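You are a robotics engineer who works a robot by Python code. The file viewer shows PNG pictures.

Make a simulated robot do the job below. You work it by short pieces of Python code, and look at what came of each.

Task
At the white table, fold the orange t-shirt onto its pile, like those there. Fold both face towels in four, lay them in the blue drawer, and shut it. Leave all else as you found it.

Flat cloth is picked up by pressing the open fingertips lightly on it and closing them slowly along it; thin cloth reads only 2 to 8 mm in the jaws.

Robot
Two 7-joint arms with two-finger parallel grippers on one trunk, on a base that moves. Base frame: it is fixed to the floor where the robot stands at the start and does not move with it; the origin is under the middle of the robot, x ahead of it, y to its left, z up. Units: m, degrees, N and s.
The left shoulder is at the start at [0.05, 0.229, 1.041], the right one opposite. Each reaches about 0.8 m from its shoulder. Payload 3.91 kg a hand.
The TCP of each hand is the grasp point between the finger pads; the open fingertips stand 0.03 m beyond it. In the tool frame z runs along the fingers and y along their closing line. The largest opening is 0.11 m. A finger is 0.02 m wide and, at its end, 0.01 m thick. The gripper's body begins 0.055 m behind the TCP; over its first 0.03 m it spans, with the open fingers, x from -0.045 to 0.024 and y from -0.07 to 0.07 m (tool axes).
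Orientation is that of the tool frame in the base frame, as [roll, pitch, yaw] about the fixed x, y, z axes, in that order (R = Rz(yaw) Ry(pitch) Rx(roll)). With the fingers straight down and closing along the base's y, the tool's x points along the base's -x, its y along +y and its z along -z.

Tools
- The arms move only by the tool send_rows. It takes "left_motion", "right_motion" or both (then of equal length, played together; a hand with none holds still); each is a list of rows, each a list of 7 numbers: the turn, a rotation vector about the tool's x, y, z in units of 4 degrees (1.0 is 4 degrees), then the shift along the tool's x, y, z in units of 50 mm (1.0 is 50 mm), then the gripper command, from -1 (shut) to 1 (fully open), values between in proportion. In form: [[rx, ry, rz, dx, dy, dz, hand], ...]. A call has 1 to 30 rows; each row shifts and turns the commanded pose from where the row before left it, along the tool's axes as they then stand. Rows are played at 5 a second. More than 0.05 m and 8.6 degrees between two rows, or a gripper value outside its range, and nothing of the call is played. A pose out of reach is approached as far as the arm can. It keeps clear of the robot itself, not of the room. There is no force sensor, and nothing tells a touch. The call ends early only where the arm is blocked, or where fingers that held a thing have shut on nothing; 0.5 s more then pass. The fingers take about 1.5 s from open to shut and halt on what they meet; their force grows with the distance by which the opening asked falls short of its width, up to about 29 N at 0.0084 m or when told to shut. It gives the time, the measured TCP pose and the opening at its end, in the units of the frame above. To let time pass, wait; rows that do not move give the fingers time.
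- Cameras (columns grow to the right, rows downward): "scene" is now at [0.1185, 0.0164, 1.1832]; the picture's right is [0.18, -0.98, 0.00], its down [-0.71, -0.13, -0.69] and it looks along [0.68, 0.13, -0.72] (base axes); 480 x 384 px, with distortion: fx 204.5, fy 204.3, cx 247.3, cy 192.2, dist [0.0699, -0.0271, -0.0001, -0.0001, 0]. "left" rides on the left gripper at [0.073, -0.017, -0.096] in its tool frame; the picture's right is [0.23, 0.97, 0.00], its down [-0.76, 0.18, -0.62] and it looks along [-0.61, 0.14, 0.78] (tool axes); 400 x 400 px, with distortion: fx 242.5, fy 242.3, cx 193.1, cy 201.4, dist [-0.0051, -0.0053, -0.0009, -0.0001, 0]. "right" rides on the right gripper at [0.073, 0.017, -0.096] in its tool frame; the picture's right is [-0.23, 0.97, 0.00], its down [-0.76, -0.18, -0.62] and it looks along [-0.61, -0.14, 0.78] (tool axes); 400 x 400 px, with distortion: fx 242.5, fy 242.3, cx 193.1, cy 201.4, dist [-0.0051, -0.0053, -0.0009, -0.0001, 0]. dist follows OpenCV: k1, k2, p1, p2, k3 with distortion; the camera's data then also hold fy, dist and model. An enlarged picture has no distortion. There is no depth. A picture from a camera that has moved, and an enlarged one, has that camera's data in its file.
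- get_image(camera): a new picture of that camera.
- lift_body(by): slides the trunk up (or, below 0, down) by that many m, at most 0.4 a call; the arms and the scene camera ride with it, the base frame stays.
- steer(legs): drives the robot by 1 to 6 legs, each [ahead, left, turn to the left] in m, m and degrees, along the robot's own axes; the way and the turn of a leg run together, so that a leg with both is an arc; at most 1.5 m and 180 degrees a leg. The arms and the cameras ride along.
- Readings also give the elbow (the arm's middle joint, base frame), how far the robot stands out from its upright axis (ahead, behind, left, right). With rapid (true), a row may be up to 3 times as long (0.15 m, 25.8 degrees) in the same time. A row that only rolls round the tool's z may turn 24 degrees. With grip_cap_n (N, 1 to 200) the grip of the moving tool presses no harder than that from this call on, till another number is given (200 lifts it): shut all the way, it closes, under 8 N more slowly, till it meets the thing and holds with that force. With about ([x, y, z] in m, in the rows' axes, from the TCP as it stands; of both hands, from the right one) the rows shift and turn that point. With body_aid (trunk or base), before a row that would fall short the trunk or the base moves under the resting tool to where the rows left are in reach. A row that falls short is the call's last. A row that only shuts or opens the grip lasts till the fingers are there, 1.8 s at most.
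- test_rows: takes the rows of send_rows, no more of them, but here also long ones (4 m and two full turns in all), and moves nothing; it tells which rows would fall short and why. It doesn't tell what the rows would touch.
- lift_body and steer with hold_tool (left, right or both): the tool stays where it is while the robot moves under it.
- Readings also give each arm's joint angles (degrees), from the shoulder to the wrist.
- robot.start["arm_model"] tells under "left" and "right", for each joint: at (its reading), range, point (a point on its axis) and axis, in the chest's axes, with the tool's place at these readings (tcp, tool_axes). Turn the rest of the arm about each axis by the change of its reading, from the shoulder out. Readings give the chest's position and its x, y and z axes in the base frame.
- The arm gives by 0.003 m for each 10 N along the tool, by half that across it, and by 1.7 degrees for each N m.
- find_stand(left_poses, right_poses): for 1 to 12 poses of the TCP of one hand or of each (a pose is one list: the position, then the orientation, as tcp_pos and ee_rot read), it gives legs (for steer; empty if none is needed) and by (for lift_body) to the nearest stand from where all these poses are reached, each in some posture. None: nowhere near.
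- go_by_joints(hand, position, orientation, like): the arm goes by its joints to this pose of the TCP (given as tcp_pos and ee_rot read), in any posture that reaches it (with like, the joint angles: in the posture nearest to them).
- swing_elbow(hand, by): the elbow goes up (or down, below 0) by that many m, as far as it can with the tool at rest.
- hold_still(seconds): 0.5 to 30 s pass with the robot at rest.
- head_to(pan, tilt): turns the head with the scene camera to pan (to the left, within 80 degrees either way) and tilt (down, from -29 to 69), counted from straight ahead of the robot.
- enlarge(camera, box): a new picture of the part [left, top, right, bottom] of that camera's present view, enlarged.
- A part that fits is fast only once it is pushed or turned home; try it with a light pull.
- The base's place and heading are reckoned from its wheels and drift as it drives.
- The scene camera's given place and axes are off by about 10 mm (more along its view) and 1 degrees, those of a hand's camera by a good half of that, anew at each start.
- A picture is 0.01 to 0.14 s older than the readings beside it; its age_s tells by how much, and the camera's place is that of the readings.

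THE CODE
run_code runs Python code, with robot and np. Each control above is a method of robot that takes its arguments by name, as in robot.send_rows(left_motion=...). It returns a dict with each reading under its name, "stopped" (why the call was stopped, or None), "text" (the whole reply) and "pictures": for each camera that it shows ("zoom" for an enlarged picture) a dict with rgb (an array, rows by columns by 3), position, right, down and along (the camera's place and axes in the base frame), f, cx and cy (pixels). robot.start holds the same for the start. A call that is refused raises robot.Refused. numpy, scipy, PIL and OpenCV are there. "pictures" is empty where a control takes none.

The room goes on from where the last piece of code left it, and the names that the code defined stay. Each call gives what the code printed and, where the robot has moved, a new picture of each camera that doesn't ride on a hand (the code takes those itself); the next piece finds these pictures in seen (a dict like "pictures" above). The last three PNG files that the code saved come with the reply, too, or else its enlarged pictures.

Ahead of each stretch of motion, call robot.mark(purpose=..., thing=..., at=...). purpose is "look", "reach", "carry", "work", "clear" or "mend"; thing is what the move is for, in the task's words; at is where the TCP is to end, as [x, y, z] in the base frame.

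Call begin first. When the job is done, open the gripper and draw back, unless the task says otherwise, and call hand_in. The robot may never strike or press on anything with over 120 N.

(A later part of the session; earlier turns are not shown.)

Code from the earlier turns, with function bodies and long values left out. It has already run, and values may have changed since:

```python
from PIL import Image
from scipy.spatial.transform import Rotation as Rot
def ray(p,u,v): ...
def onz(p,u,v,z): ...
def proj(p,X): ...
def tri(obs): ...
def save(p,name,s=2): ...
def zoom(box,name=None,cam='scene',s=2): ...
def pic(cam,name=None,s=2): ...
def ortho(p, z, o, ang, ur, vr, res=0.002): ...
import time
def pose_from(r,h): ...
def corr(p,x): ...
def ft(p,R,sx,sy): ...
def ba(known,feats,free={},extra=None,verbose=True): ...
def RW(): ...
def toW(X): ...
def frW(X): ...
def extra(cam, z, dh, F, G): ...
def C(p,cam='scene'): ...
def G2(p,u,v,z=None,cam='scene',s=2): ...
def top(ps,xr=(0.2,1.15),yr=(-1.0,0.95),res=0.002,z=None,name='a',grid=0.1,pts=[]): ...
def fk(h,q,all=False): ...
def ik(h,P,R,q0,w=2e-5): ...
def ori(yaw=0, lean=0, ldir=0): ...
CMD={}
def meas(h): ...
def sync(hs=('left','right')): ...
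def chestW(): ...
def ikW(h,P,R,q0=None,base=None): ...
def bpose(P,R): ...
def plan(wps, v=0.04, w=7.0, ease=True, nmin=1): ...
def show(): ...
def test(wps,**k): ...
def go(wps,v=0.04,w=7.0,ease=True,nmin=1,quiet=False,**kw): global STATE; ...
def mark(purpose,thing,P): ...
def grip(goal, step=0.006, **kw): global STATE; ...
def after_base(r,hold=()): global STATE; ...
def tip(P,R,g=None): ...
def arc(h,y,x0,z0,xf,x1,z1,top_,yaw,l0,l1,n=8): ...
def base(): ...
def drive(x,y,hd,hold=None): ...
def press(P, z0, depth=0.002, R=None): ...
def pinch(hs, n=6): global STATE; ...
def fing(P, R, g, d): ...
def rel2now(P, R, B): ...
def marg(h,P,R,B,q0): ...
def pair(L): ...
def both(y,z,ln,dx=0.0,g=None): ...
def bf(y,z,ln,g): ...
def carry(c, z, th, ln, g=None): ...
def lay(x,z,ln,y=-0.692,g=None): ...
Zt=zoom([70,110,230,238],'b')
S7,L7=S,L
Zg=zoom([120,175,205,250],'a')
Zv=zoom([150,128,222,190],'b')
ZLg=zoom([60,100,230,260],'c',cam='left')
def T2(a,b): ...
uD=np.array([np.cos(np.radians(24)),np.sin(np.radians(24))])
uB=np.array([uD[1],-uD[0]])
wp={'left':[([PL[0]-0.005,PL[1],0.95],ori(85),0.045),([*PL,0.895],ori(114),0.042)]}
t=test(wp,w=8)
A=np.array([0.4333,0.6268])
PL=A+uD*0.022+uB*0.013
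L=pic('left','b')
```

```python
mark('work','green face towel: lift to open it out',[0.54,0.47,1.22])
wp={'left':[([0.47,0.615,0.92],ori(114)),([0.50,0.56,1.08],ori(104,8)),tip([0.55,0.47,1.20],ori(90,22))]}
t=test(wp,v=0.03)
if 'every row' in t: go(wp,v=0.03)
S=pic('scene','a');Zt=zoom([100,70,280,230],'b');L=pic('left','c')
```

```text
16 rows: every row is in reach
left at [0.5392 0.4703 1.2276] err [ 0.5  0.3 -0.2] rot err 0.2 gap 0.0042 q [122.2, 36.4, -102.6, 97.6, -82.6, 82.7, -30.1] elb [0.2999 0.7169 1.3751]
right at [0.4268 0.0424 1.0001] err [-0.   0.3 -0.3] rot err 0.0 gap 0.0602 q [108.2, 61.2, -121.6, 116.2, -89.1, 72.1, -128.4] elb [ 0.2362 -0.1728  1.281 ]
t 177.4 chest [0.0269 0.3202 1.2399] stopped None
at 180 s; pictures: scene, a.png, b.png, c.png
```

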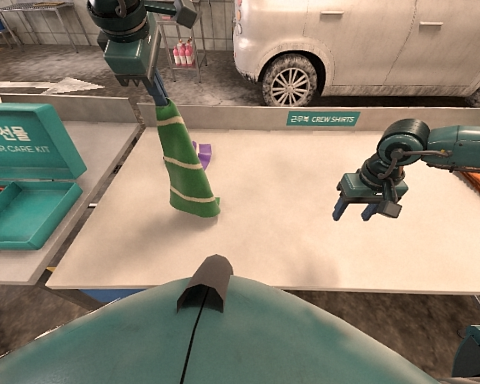

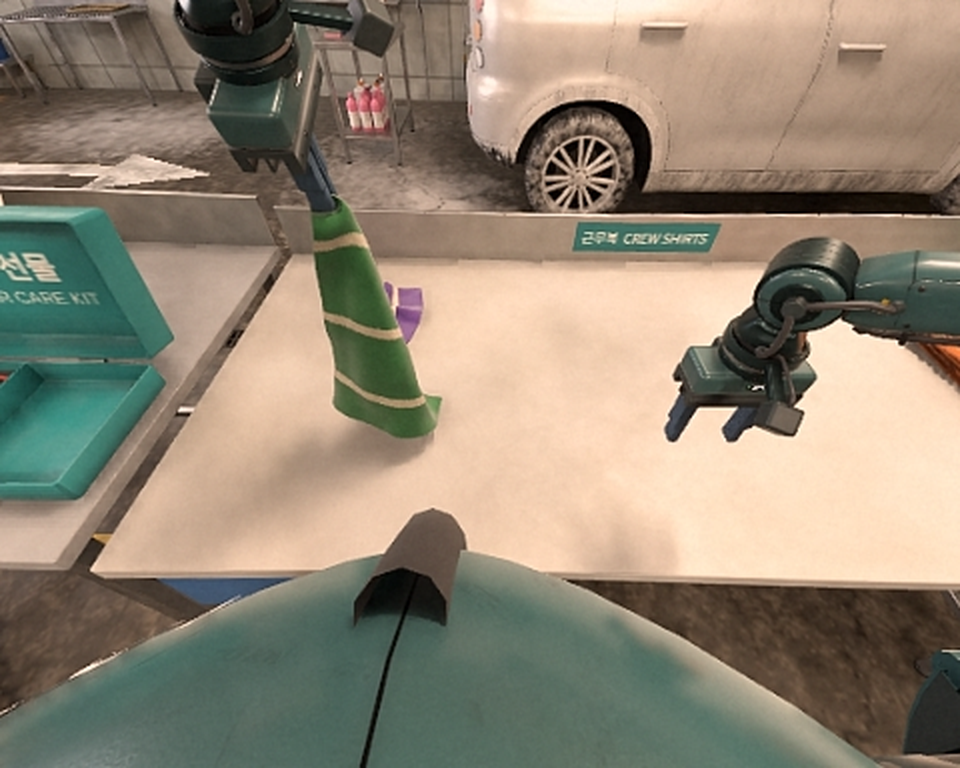

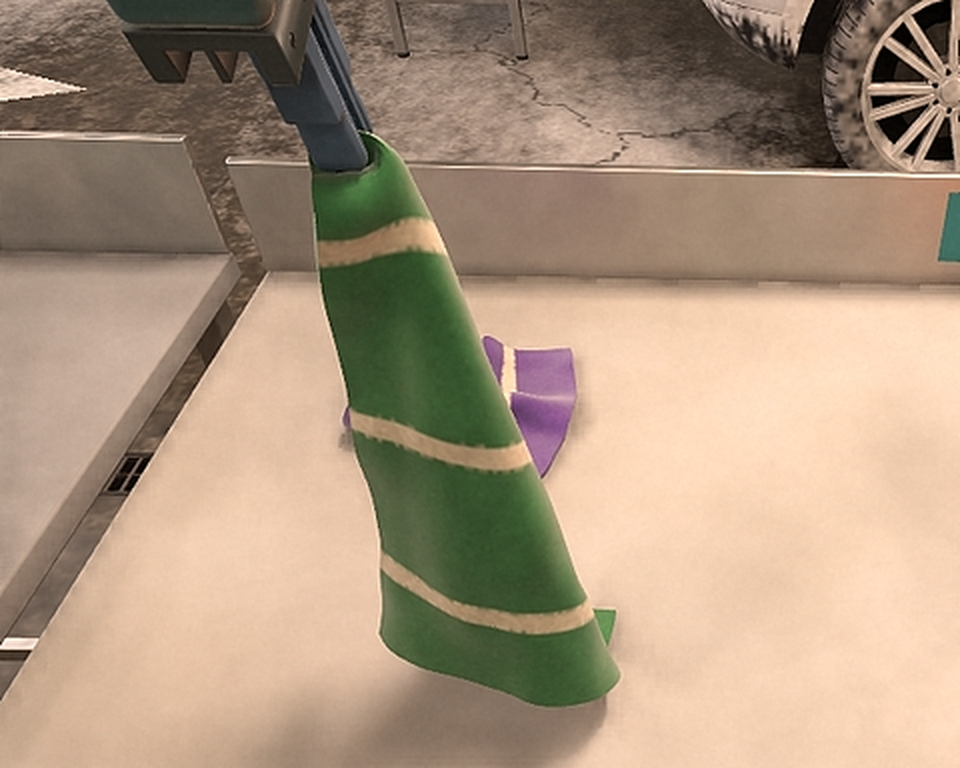

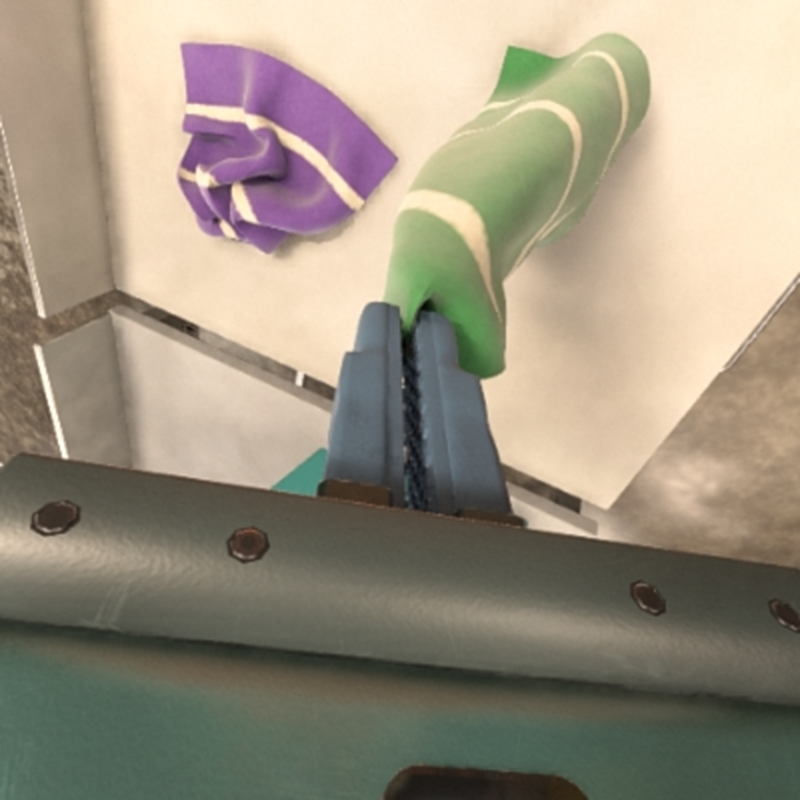

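```python
ZL=zoom([220,0,350,150],'a',cam='left')
print('B',T2((Zt,382,641),(L,546,244,'left')),'F',T2((Zt,616,610),(L,509,46,'left')),'low',T2((Zt,600,698),(L,625,38,'left')),'s3',T2((Zt,382,560),(L,538,240,'left')))
def orih(phi,pitch=0,roll=0):
    # fingers horizontal toward phi (pitch>0: pointing down), camera side up, closing horizontally
    z=np.array([np.cos(np.radians(phi)),np.sin(np.radians(phi)),0]);x=np.array([0,0,1.]);y=np.cross(z,x)
    R=np.stack([x,y,z],1);return R@Rot.from_euler('y',-pitch,degrees=True).as_matrix()@Rot.from_euler('z',roll,degrees=True).as_matrix()
print(orih(30,20)[:,2])
print(ikW('left',*tip([0.56,0.42,1.22],ori(210,15))[:2],[120,30,-100,95,-85,85,90]))
print(ikW('right',[0.52,0.37,0.97],orih(30,15),[60,20,-90,90,-150,40,40]))
```

```text
B (array([0.5217, 0.5181, 0.8979]), 0.0069) F (array([0.6164, 0.3926, 0.8173]), 0.0006) low (array([0.5259, 0.3815, 0.8385]), 0.0135) s3 (array([0.5273, 0.5007, 0.9667]), 0.0082)
[ 0.8138  0.4698 -0.342 ]
(array([119.,  25., -97.,  82., -77.,  90.,  87.]), np.float64(0.0), array([0.331, 0.661, 1.379]))
(array([  -4.,  -22.,  -16.,  104., -163.,   36.,  -39.]), np.float64(0.0103), array([0.074, 0.212, 0.954]))
at 182 s; pictures: a.png
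```

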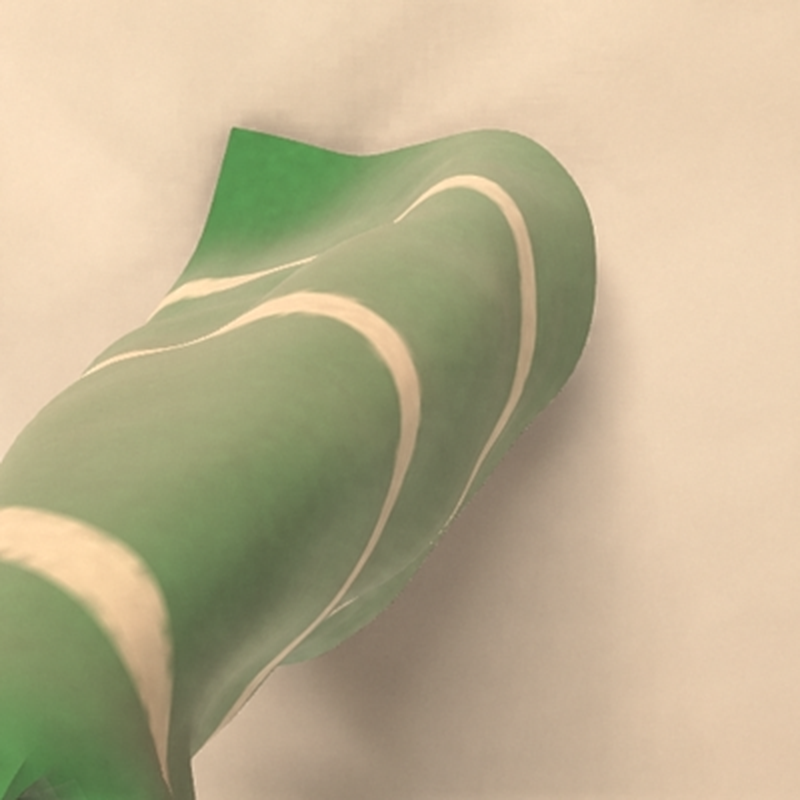

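```python
B0=[*base()[:2],1.24,0]
for y in (0.30,0.22):
  for phi in (30,60,80):
    for pitch in (10,30):
        best=None
        for q0 in ([50,30,-80,90,-150,40,40],[40,30,-60,90,-100,20,0],[60,50,-90,90,-60,20,-60]):
            m,q=marg('right',[0.54,y,0.98],orih(phi,pitch),B0,q0)
            if best is None or m>best[0]: best=(m,q)
        print(y,phi,pitch,*best)
for y in (0.36,0.30):
  for yaw in (210,240):
    print(y,yaw,marg('left',*tip([0.57,y,1.28],ori(yaw,20))[:2],B0,[120,30,-100,95,-85,85,90]))
```

```text
0.3 30 10 37 [ 54.  36. -92. 107. -33. -45. -83.]
0.3 30 30 34 [  81.   32. -112.  110.    4.  -48.  -87.]
0.3 60 10 48 [ 26.  30. -44.  96. -90.  25. -51.]
0.3 60 30 43 [  48.   37.  -65.  101. -115.   33.   -8.]
0.3 80 10 58 [ 46.  35. -65.  82. -41.  38. -89.]
0.3 80 30 56 [ 67.  37. -87.  88. -57.  32. -61.]
0.22 30 10 33 [ 54.  49. -91. 111. -39. -37. -75.]
0.22 30 30 29 [  85.   45. -118.  114.   -1.  -39.  -84.]
0.22 60 10 47 [ 20.  36. -32.  97. -76.  34. -65.]
0.22 60 30 42 [ 46.  49. -62. 102. -96.  31. -27.]
0.22 80 10 63 [ 45.  43. -62.  81. -34.  47. -95.]
0.22 80 30 56 [ 42.  40. -48.  88. -76.  56. -61.]
0.36 210 (22, array([123.,  13., -95.,  70., -77.,  93.,  87.]))
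0.36 240 (23, array([124.,  13., -96.,  70., -76.,  92., 117.]))
0.3 210 (22, array([123.,   2., -94.,  61., -77.,  93.,  88.]))
0.3 240 (23, array([124.,   2., -96.,  61., -76.,  92., 118.]))
at 182 s; pictures: none, as the robot has not moved
```

```python
mark('reach','green face towel: second corner',[0.57,0.31,0.99])
wp={'left':[tip([0.56,0.43,1.275],ori(140,20)),tip([0.57,0.38,1.285],ori(195,18)),tip([0.57,0.36,1.285],ori(240,16))],
    'right':[([0.44,0.06,1.01],ori(-55,15,60),0.06),([0.465,0.10,1.01],ori(-100,42,60),0.06),([0.49,0.15,1.01],orih(60,22),0.06)]}
t=test(wp,w=7)
if 'every row' in t: go(wp,w=7)
S=pic('scene','a');Zt=zoom([150,50,330,230],'b');R=pic('right','c');L=pic('left')
```

```text
25 rows: every row is in reach
left at [0.5619 0.3597 1.3132] err [ 0.2 -0.3 -0.6] rot err 0.2 gap 0.0038 q [131.0, 9.2, -108.9, 64.3, -61.6, 88.7, 110.7] elb [0.3139 0.5803 1.4379]
right at [0.4911 0.1498 1.0097] err [ 1.1 -0.2 -0.3] rot err 0.0 gap 0.0602 q [63.6, 69.1, -89.6, 111.8, -34.7, 13.8, -78.7] elb [ 0.1921 -0.1918  1.1828]
t 188.4 chest [0.0268 0.3201 1.2404] stopped None
at 189 s; pictures: scene, a.png, b.png, c.png
```

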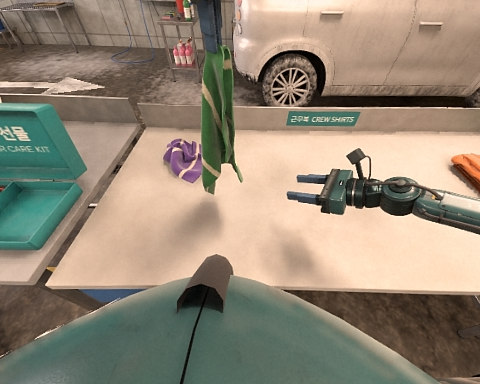

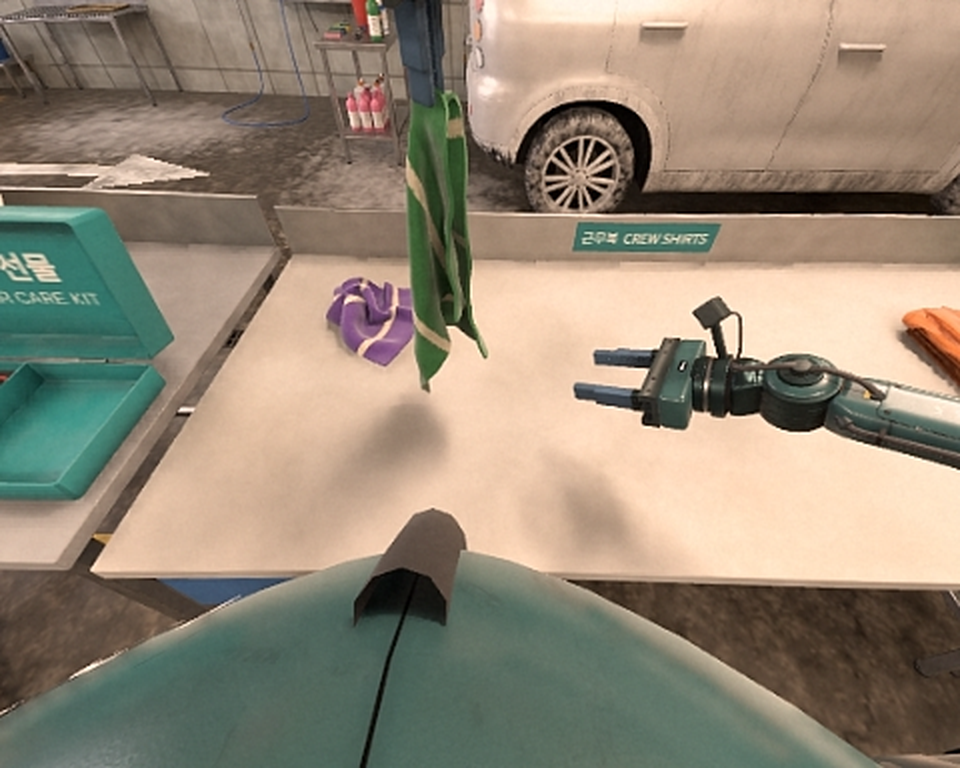

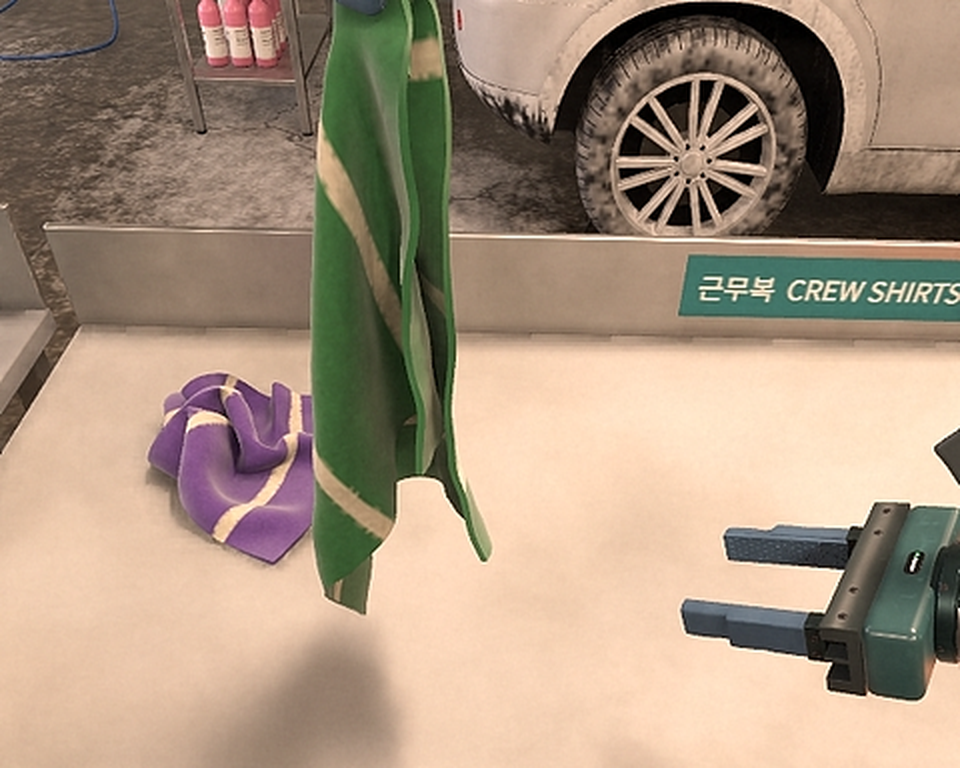

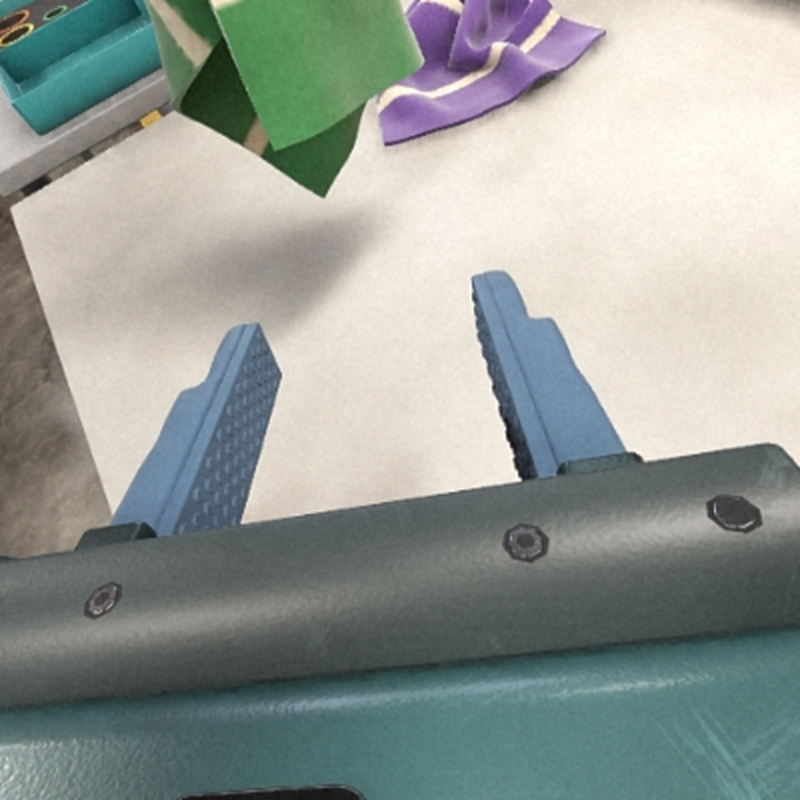

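```python
Zb=zoom([205,140,255,200],'a');ZR=zoom([70,0,230,120],'b',cam='right');save(L,'c')
print('B',T2((Zt,484,560),(R,273,150,'right')),'F',T2((Zt,365,613),(R,325,197,'right')))
for uv in [(445,490),(440,478),(450,500)]: print(T2((Zt,*uv),(R,424,66,'right')))
for uv in [(462,490),(455,460),(450,440)]: print(T2((Zt,*uv),(R,216,12,'right')))
```

```text
B (array([0.537 , 0.3132, 0.9802]), 0.0006) F (array([0.5823, 0.4059, 0.8746]), 0.0001)
(array([0.644 , 0.3444, 0.9534]), 0.0051)
(array([0.6495, 0.3483, 0.9545]), 0.0006)
(array([0.6389, 0.3404, 0.953 ]), 0.0088)
(array([0.5428, 0.3266, 1.0334]), 0.0018)
(array([0.5492, 0.3302, 1.0396]), 0.011)
(array([0.5532, 0.3326, 1.044 ]), 0.017)
at 189 s; pictures: a.png, b.png, c.png
```

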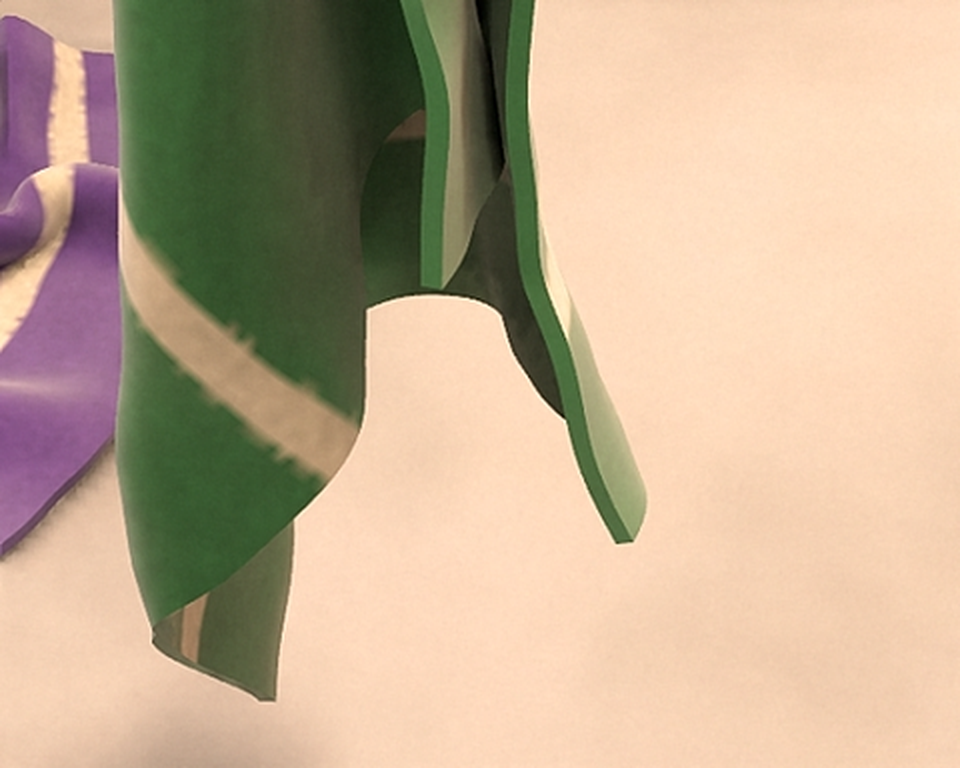

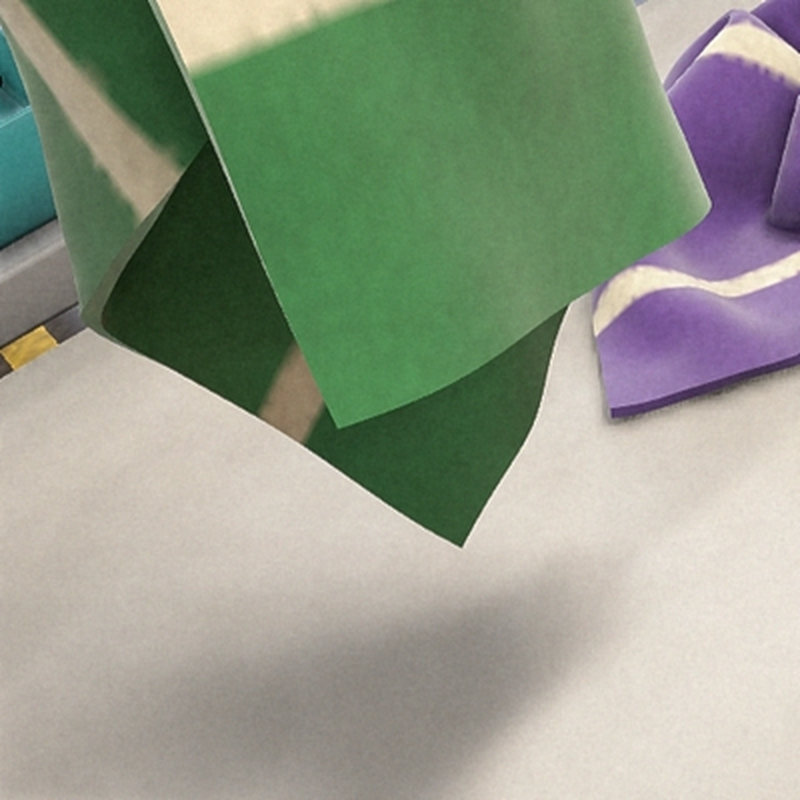

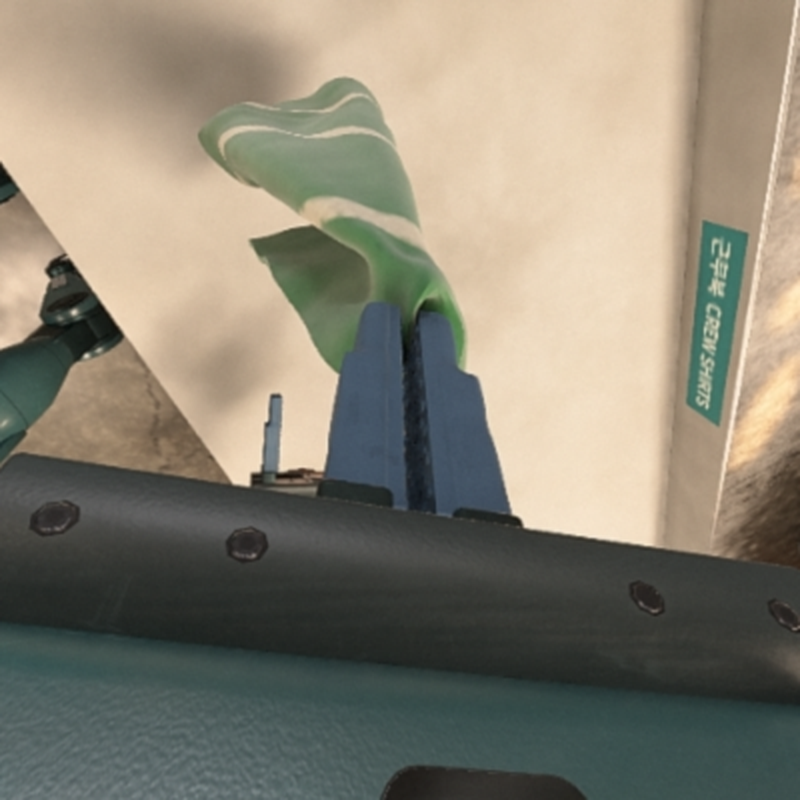

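```python
print('D',T2((Zb,432,289),(L,252,240,'left')),'B',T2((Zb,625,542),(ZR,339,428,'right')),'stripe',T2((Zb,566,338),(ZR,192,77,'right')))
Bp=T2((Zb,625,542),(ZR,339,428,'right'))[0]
Rg=orih(27,14,0);dz=Rg[:,2];up=np.array([0.1,0.22,1]);up/=np.linalg.norm(up)
tipg=Bp+0.014*up+0.026*np.array([0.97,0.1,-0.2]);print(tipg)
tg=tipg+np.array([0,-0.003,0])
wp={'right':[([0.465,0.21,1.012],orih(45,18),0.045),tip(tg-0.055*dz,Rg,0.04)]}
t=test(wp,w=6)
if 'every row' in t: go(wp,w=6,v=0.03)
S=pic('scene');Zt=zoom([190,130,290,230],'b');R=pic('right','c')
```

```text
D (array([0.5237, 0.3497, 1.0634]), 0.0003) B (array([0.5374, 0.3129, 0.9794]), 0.0002) stripe (array([0.5423, 0.3251, 1.0335]), 0.001)
[0.564  0.3185 0.9878]
8 rows: every row is in reach
left at [0.5621 0.3595 1.3133] err [ 0.4 -0.5 -0.5] rot err 0.2 gap 0.0038 q [131.0, 9.3, -108.9, 64.4, -61.7, 88.6, 110.6] elb [0.3139 0.5803 1.4379]
right at [0.4913 0.2783 1.008 ] err [ 0.8  0.3 -0.4] rot err 0.1 gap 0.0403 q [66.6, 40.0, -104.6, 122.4, -23.6, -59.7, -81.9] elb [ 0.3035 -0.0938  1.137 ]
t 191.5 chest [0.0267 0.32   1.2409] stopped None
at 192 s; pictures: scene, b.png, c.png
```

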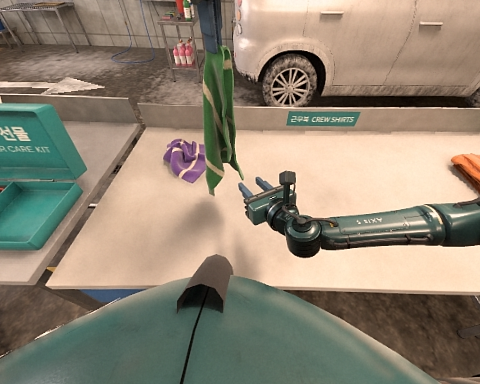

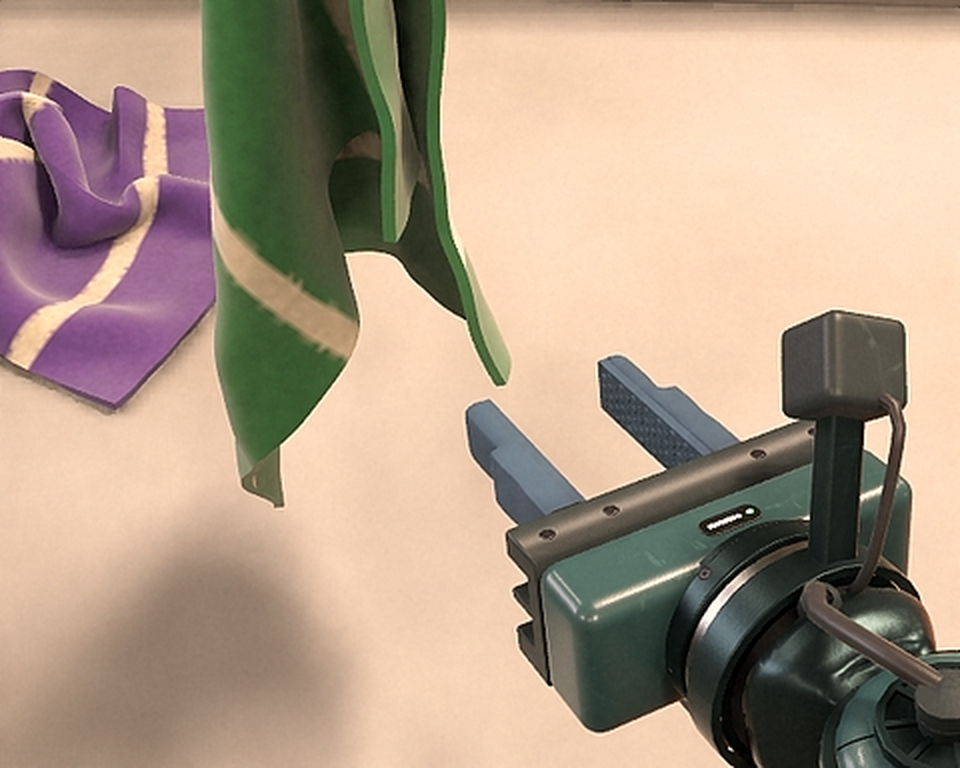

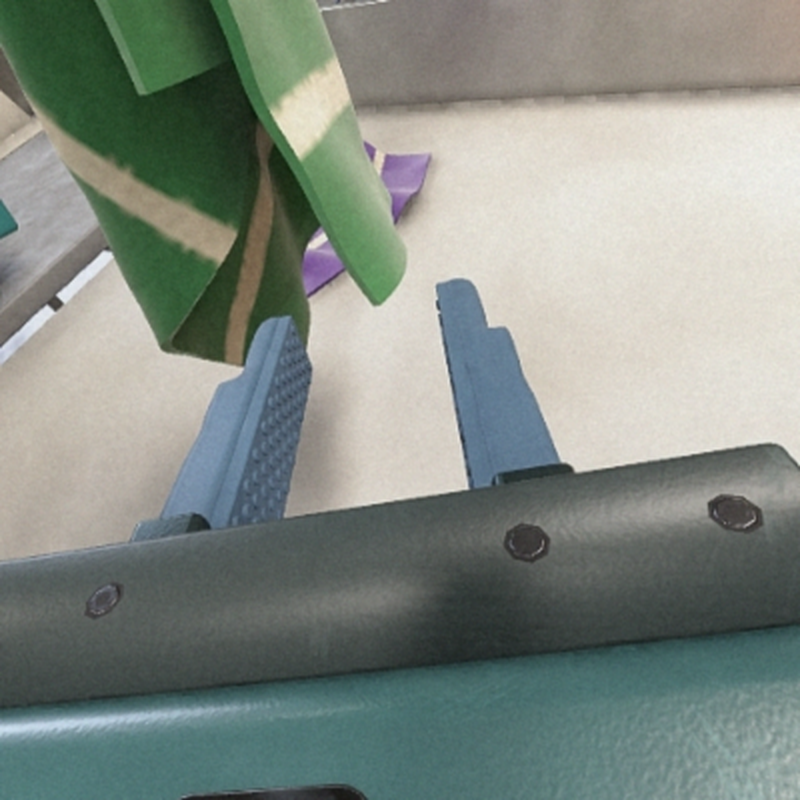

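```python
Bp,e=T2((Zt,502,385),(R,377,305,'right'));print(Bp,e)
tg=Bp+0.014*up+0.025*np.array([0.97,0.1,-0.2])+[0,-0.002,0]
go({'right':[tip(tg,Rg,0.036)]},v=0.018)
R=pic('right','a')
grip({'right':0},step=0.05)
S=pic('scene');Zt=zoom([190,130,290,230],'b');R=pic('right','c')
```

```text
[0.5496 0.3085 0.9788] 0.0014
left at [0.5622 0.3596 1.3133] err [ 0.5 -0.4 -0.5] rot err 0.2 gap 0.0038 q [131.0, 9.3, -108.9, 64.4, -61.6, 88.6, 110.6] elb [0.3139 0.5803 1.4379]
right at [0.55   0.299  0.9948] err [0.8 0.2 0.1] rot err 0.2 gap 0.0374 q [68.3, 33.4, -103.2, 108.7, -21.2, -52.3, -79.4] elb [ 0.3261 -0.0635  1.1371]
t 193.3 chest [0.0268 0.3201 1.2407] stopped None
left at [0.5622 0.3596 1.3133] err [ 0.5 -0.4 -0.5] rot err 0.2 gap 0.0038 q [131.0, 9.3, -108.9, 64.4, -61.6, 88.6, 110.6] elb [0.3139 0.5803 1.4379]
right at [0.5498 0.2987 0.9948] err [ 0.6 -0.1  0.1] rot err 0.2 gap 0.0 q [68.3, 33.5, -103.2, 108.7, -21.2, -52.3, -79.4] elb [ 0.325  -0.0641  1.137 ]
t 195.4 chest [0.0267 0.3201 1.2407] stopped None
at 196 s; pictures: scene, a.png, b.png, c.png
```

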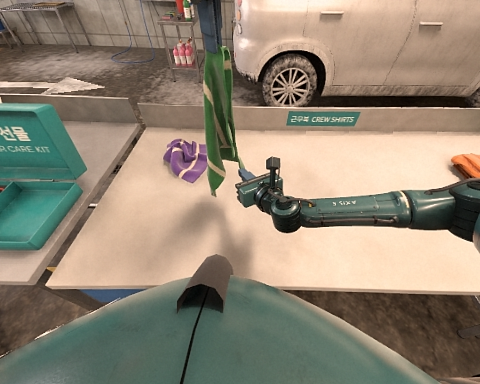

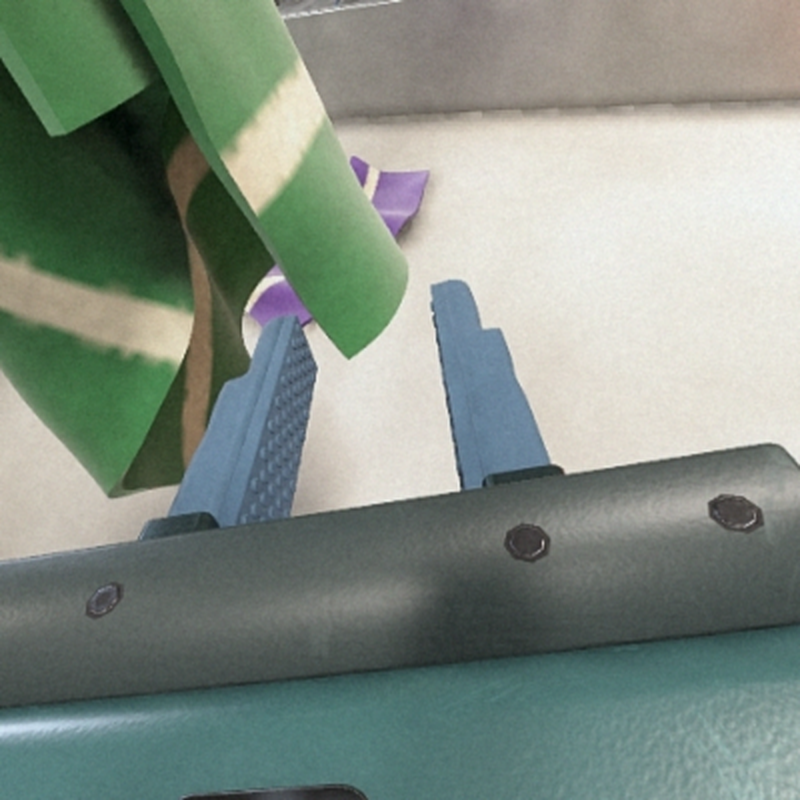

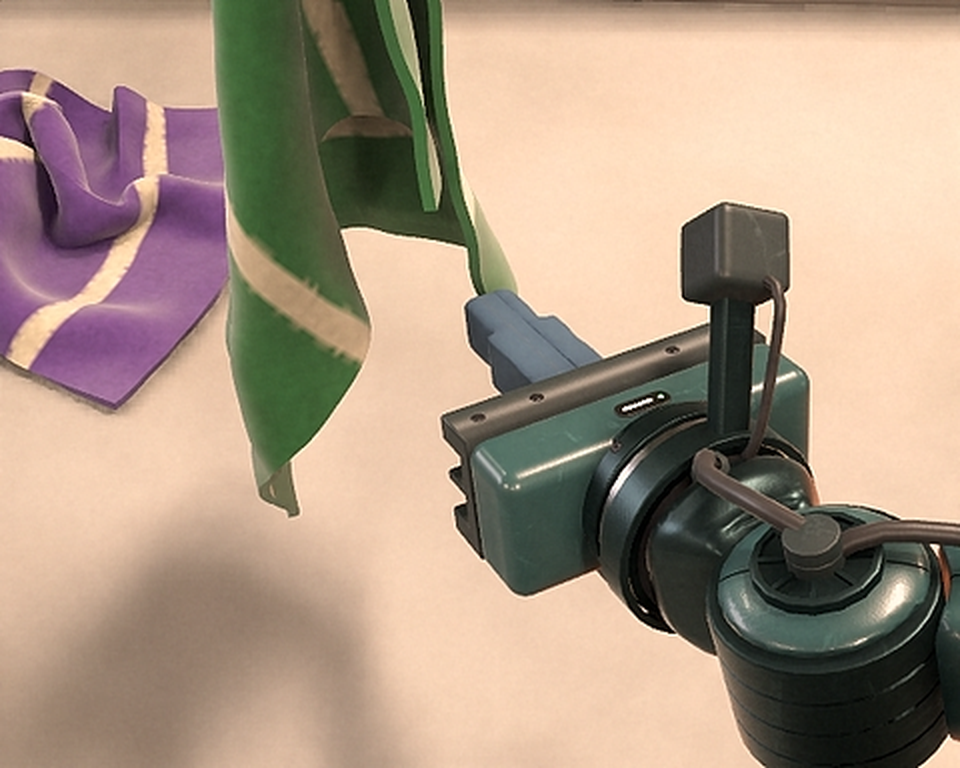

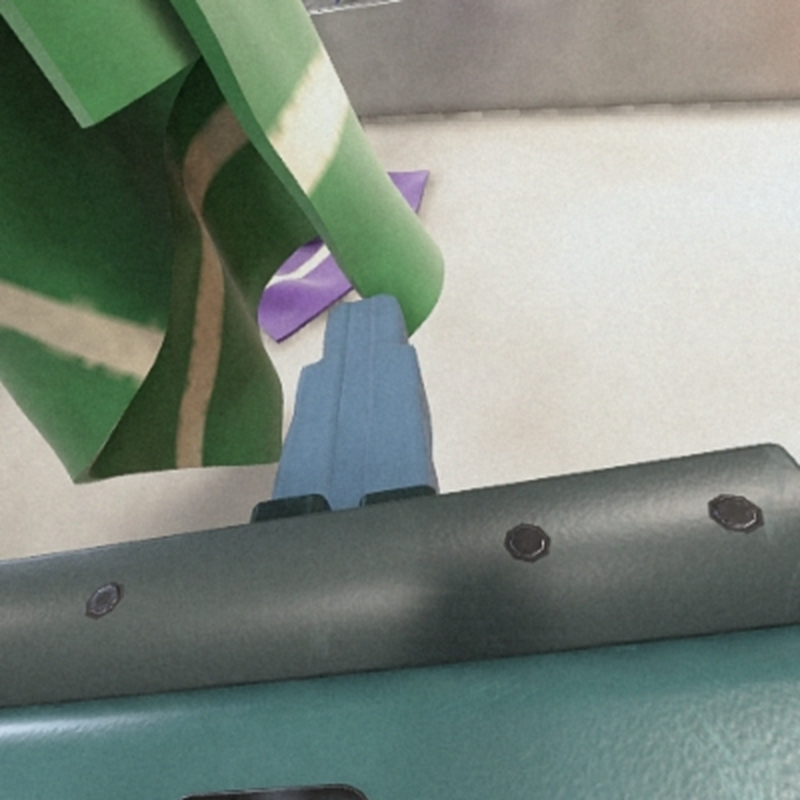

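```python
ims=[]
for i in range(6):
    p=zoom([120,90,240,210],cam='right');ims.append(p['rgb']);time.sleep(0.12)
Image.fromarray(np.vstack([np.hstack(ims[:3]),np.hstack(ims[3:])])).save('a.png')
Zb=zoom([222,150,262,182],'b');L=pic('left');ZL=zoom([80,80,200,200],'c',cam='left')
```

```text
at 196 s; pictures: a.png, b.png, c.png
```

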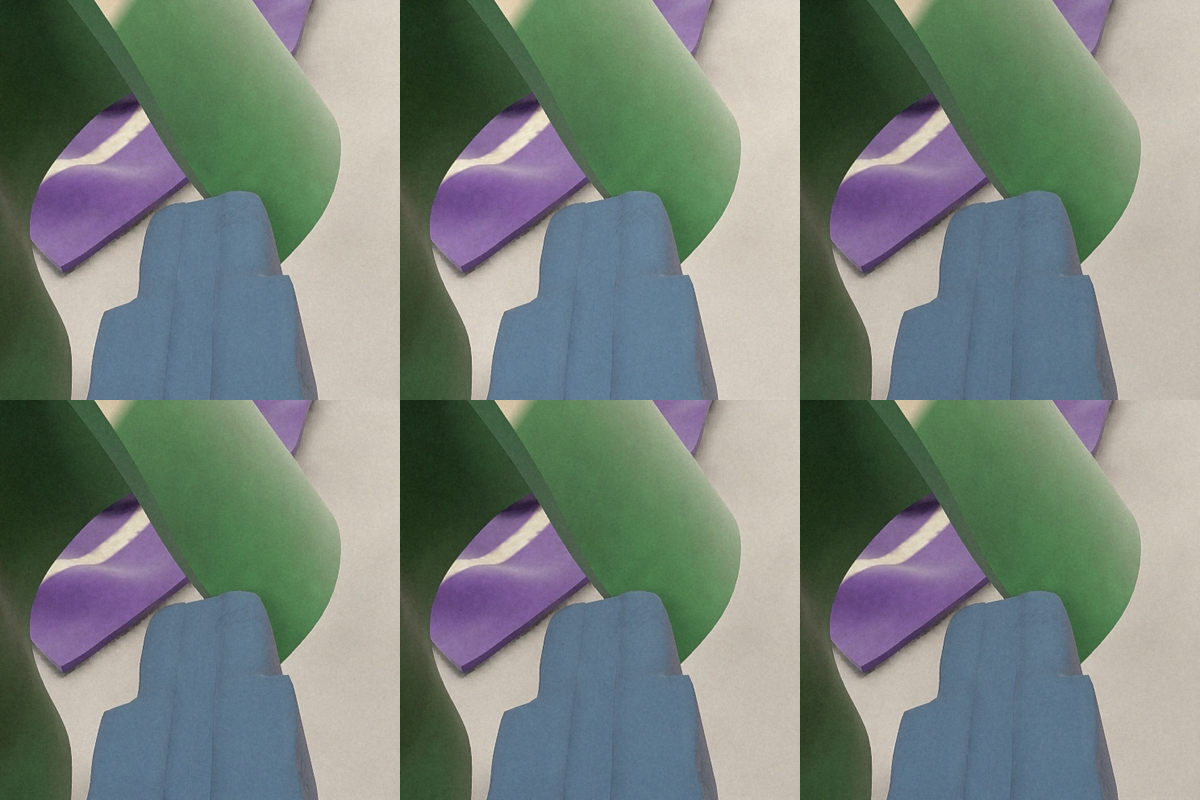

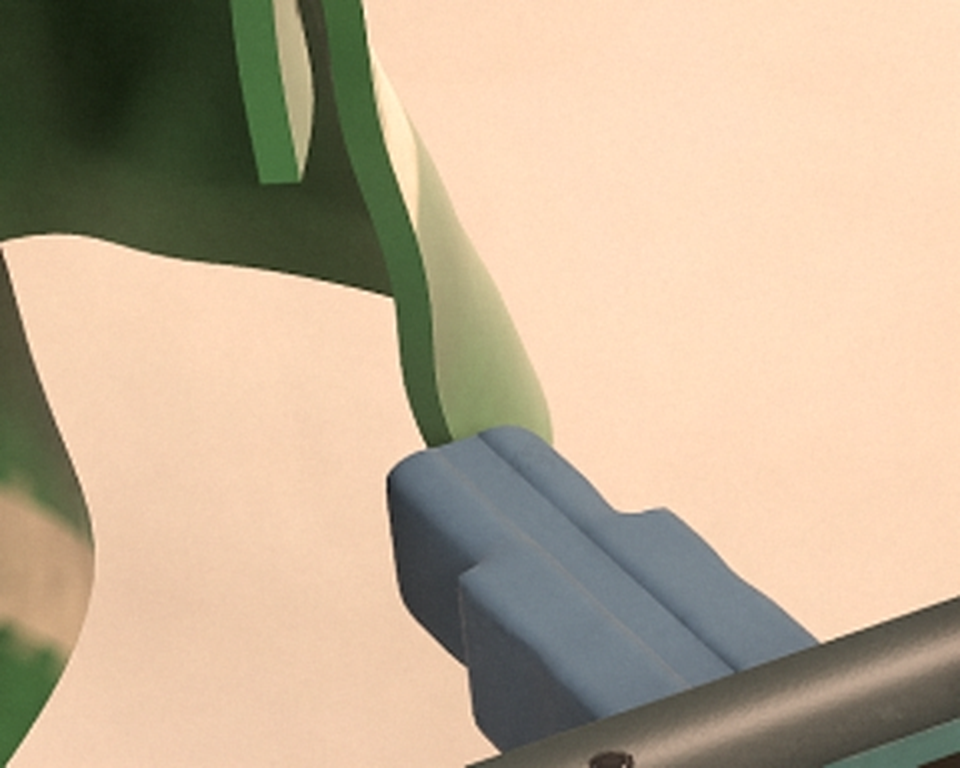

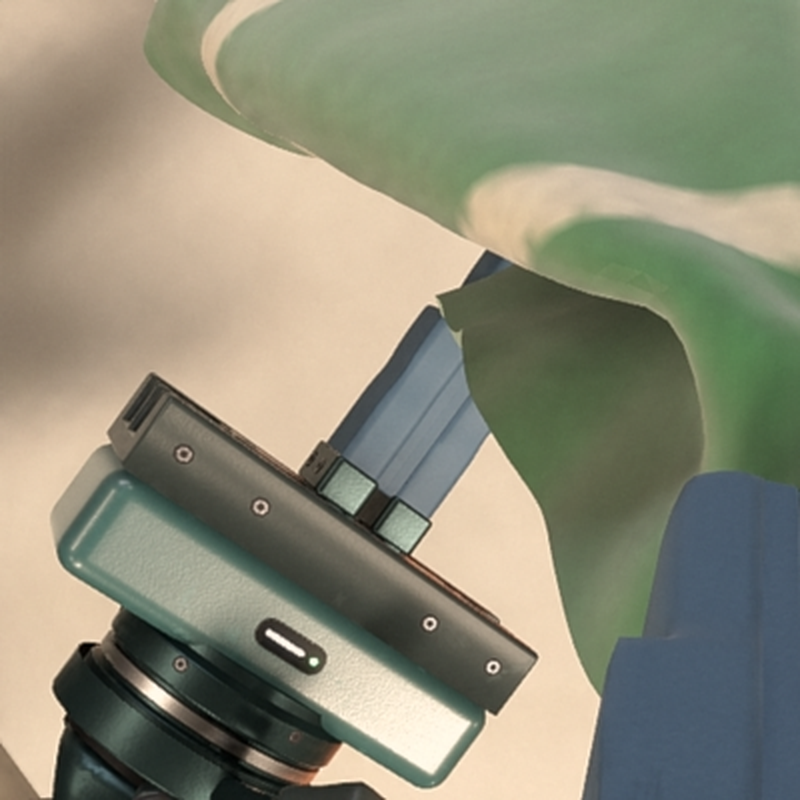

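```python
R=pic('right')
st=T2((Zb,415,235),(R,308,194,'right'));print('stripe',st,'tip now',CMD['right'][0]+0.03*Rg[:,2])
mark('mend','green face towel: second corner',tg+0.02*Rg[:,2])
go({'right':[tip(tg+[0.002,0,0],Rg,0.036),tip(tg+[0.028,0.002,-0.002],Rg,0.036)]},v=0.012,nmin=5)
S=pic('scene');Zb=zoom([212,140,272,188],'b');R=pic('right','c')
```

```text
stripe (array([0.5807, 0.3191, 1.0278]), 0.0011) tip now [0.5752 0.312  0.9874]
left at [0.5622 0.3596 1.3133] err [ 0.5 -0.4 -0.5] rot err 0.2 gap 0.0038 q [131.0, 9.3, -108.9, 64.4, -61.6, 88.6, 110.6] elb [0.3139 0.5803 1.4379]
right at [0.5782 0.3003 0.9929] err [ 1.  -0.5  0.2] rot err 0.2 gap 0.036 q [69.0, 31.6, -102.2, 102.7, -20.3, -47.7, -78.7] elb [ 0.3308 -0.0548  1.1382]
t 198.2 chest [0.0268 0.3201 1.2407] stopped None
at 200 s; pictures: scene, b.png, c.png
```

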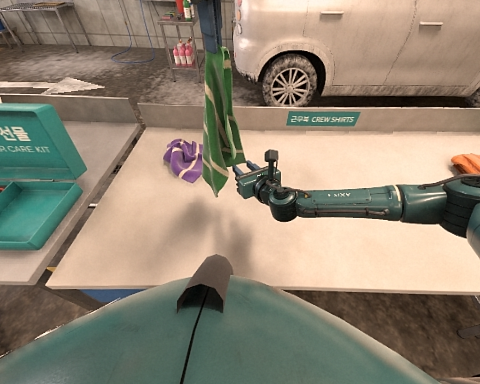

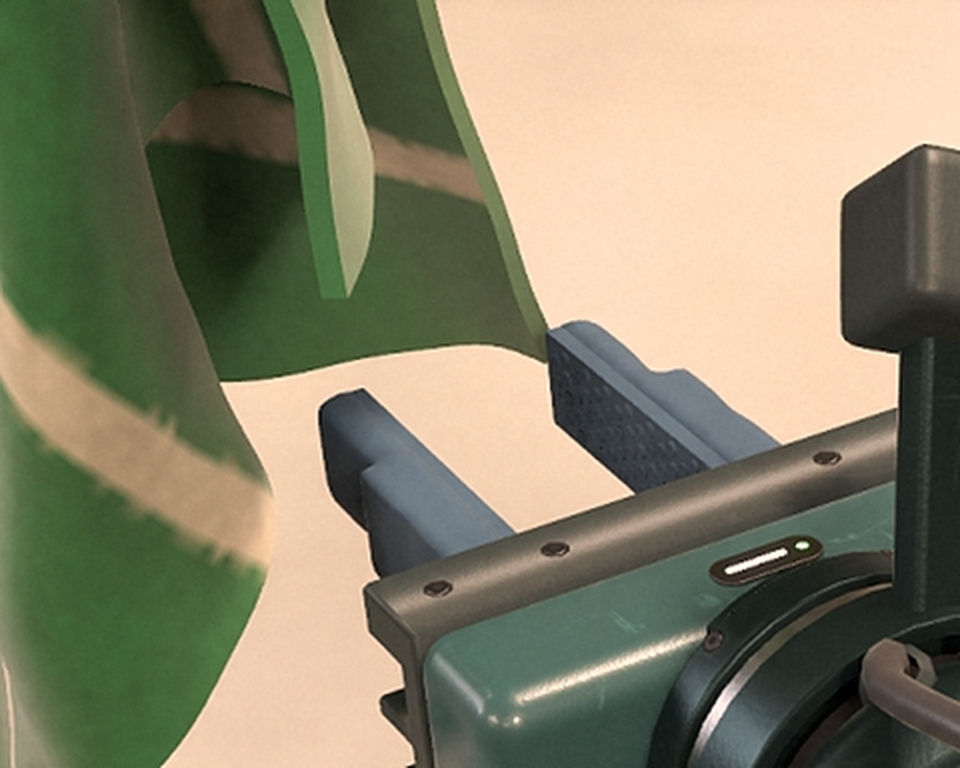

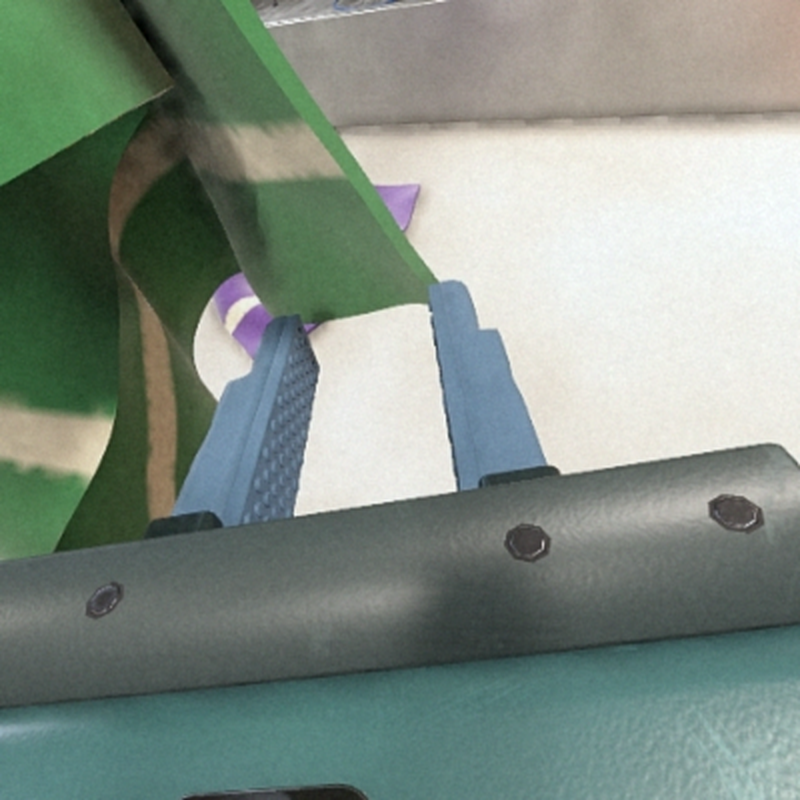

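```python
tnow=CMD['right'][0]+0.03*Rg[:,2]
Rg=orih(48,14)
go({'right':[tip(tnow+[-0.03,-0.04,0.0],Rg,0.05)]},v=0.02)
ims=[pic('right')['rgb']]
for i in range(2):
    STATE=dict(robot.hold_still(seconds=1.5));ims.append(pic('right')['rgb'])
Image.fromarray(np.hstack(ims)).save('a.png')
S=pic('scene');Zb=zoom([202,130,282,194],'b');R=pic('right','c')
```

```text
left at [0.5621 0.3597 1.3133] err [ 0.4 -0.3 -0.5] rot err 0.2 gap 0.0038 q [131.0, 9.3, -108.9, 64.4, -61.6, 88.6, 110.6] elb [0.3139 0.5803 1.4379]
right at [0.5542 0.2519 0.9925] err [ 0.5 -0.5 -0.2] rot err 0.1 gap 0.0511 q [63.9, 47.3, -94.6, 103.6, -41.0, -13.2, -69.1] elb [ 0.2781 -0.1227  1.14  ]
t 201.4 chest [0.0267 0.3201 1.2407] stopped None
at 206 s; pictures: scene, a.png, b.png, c.png
```

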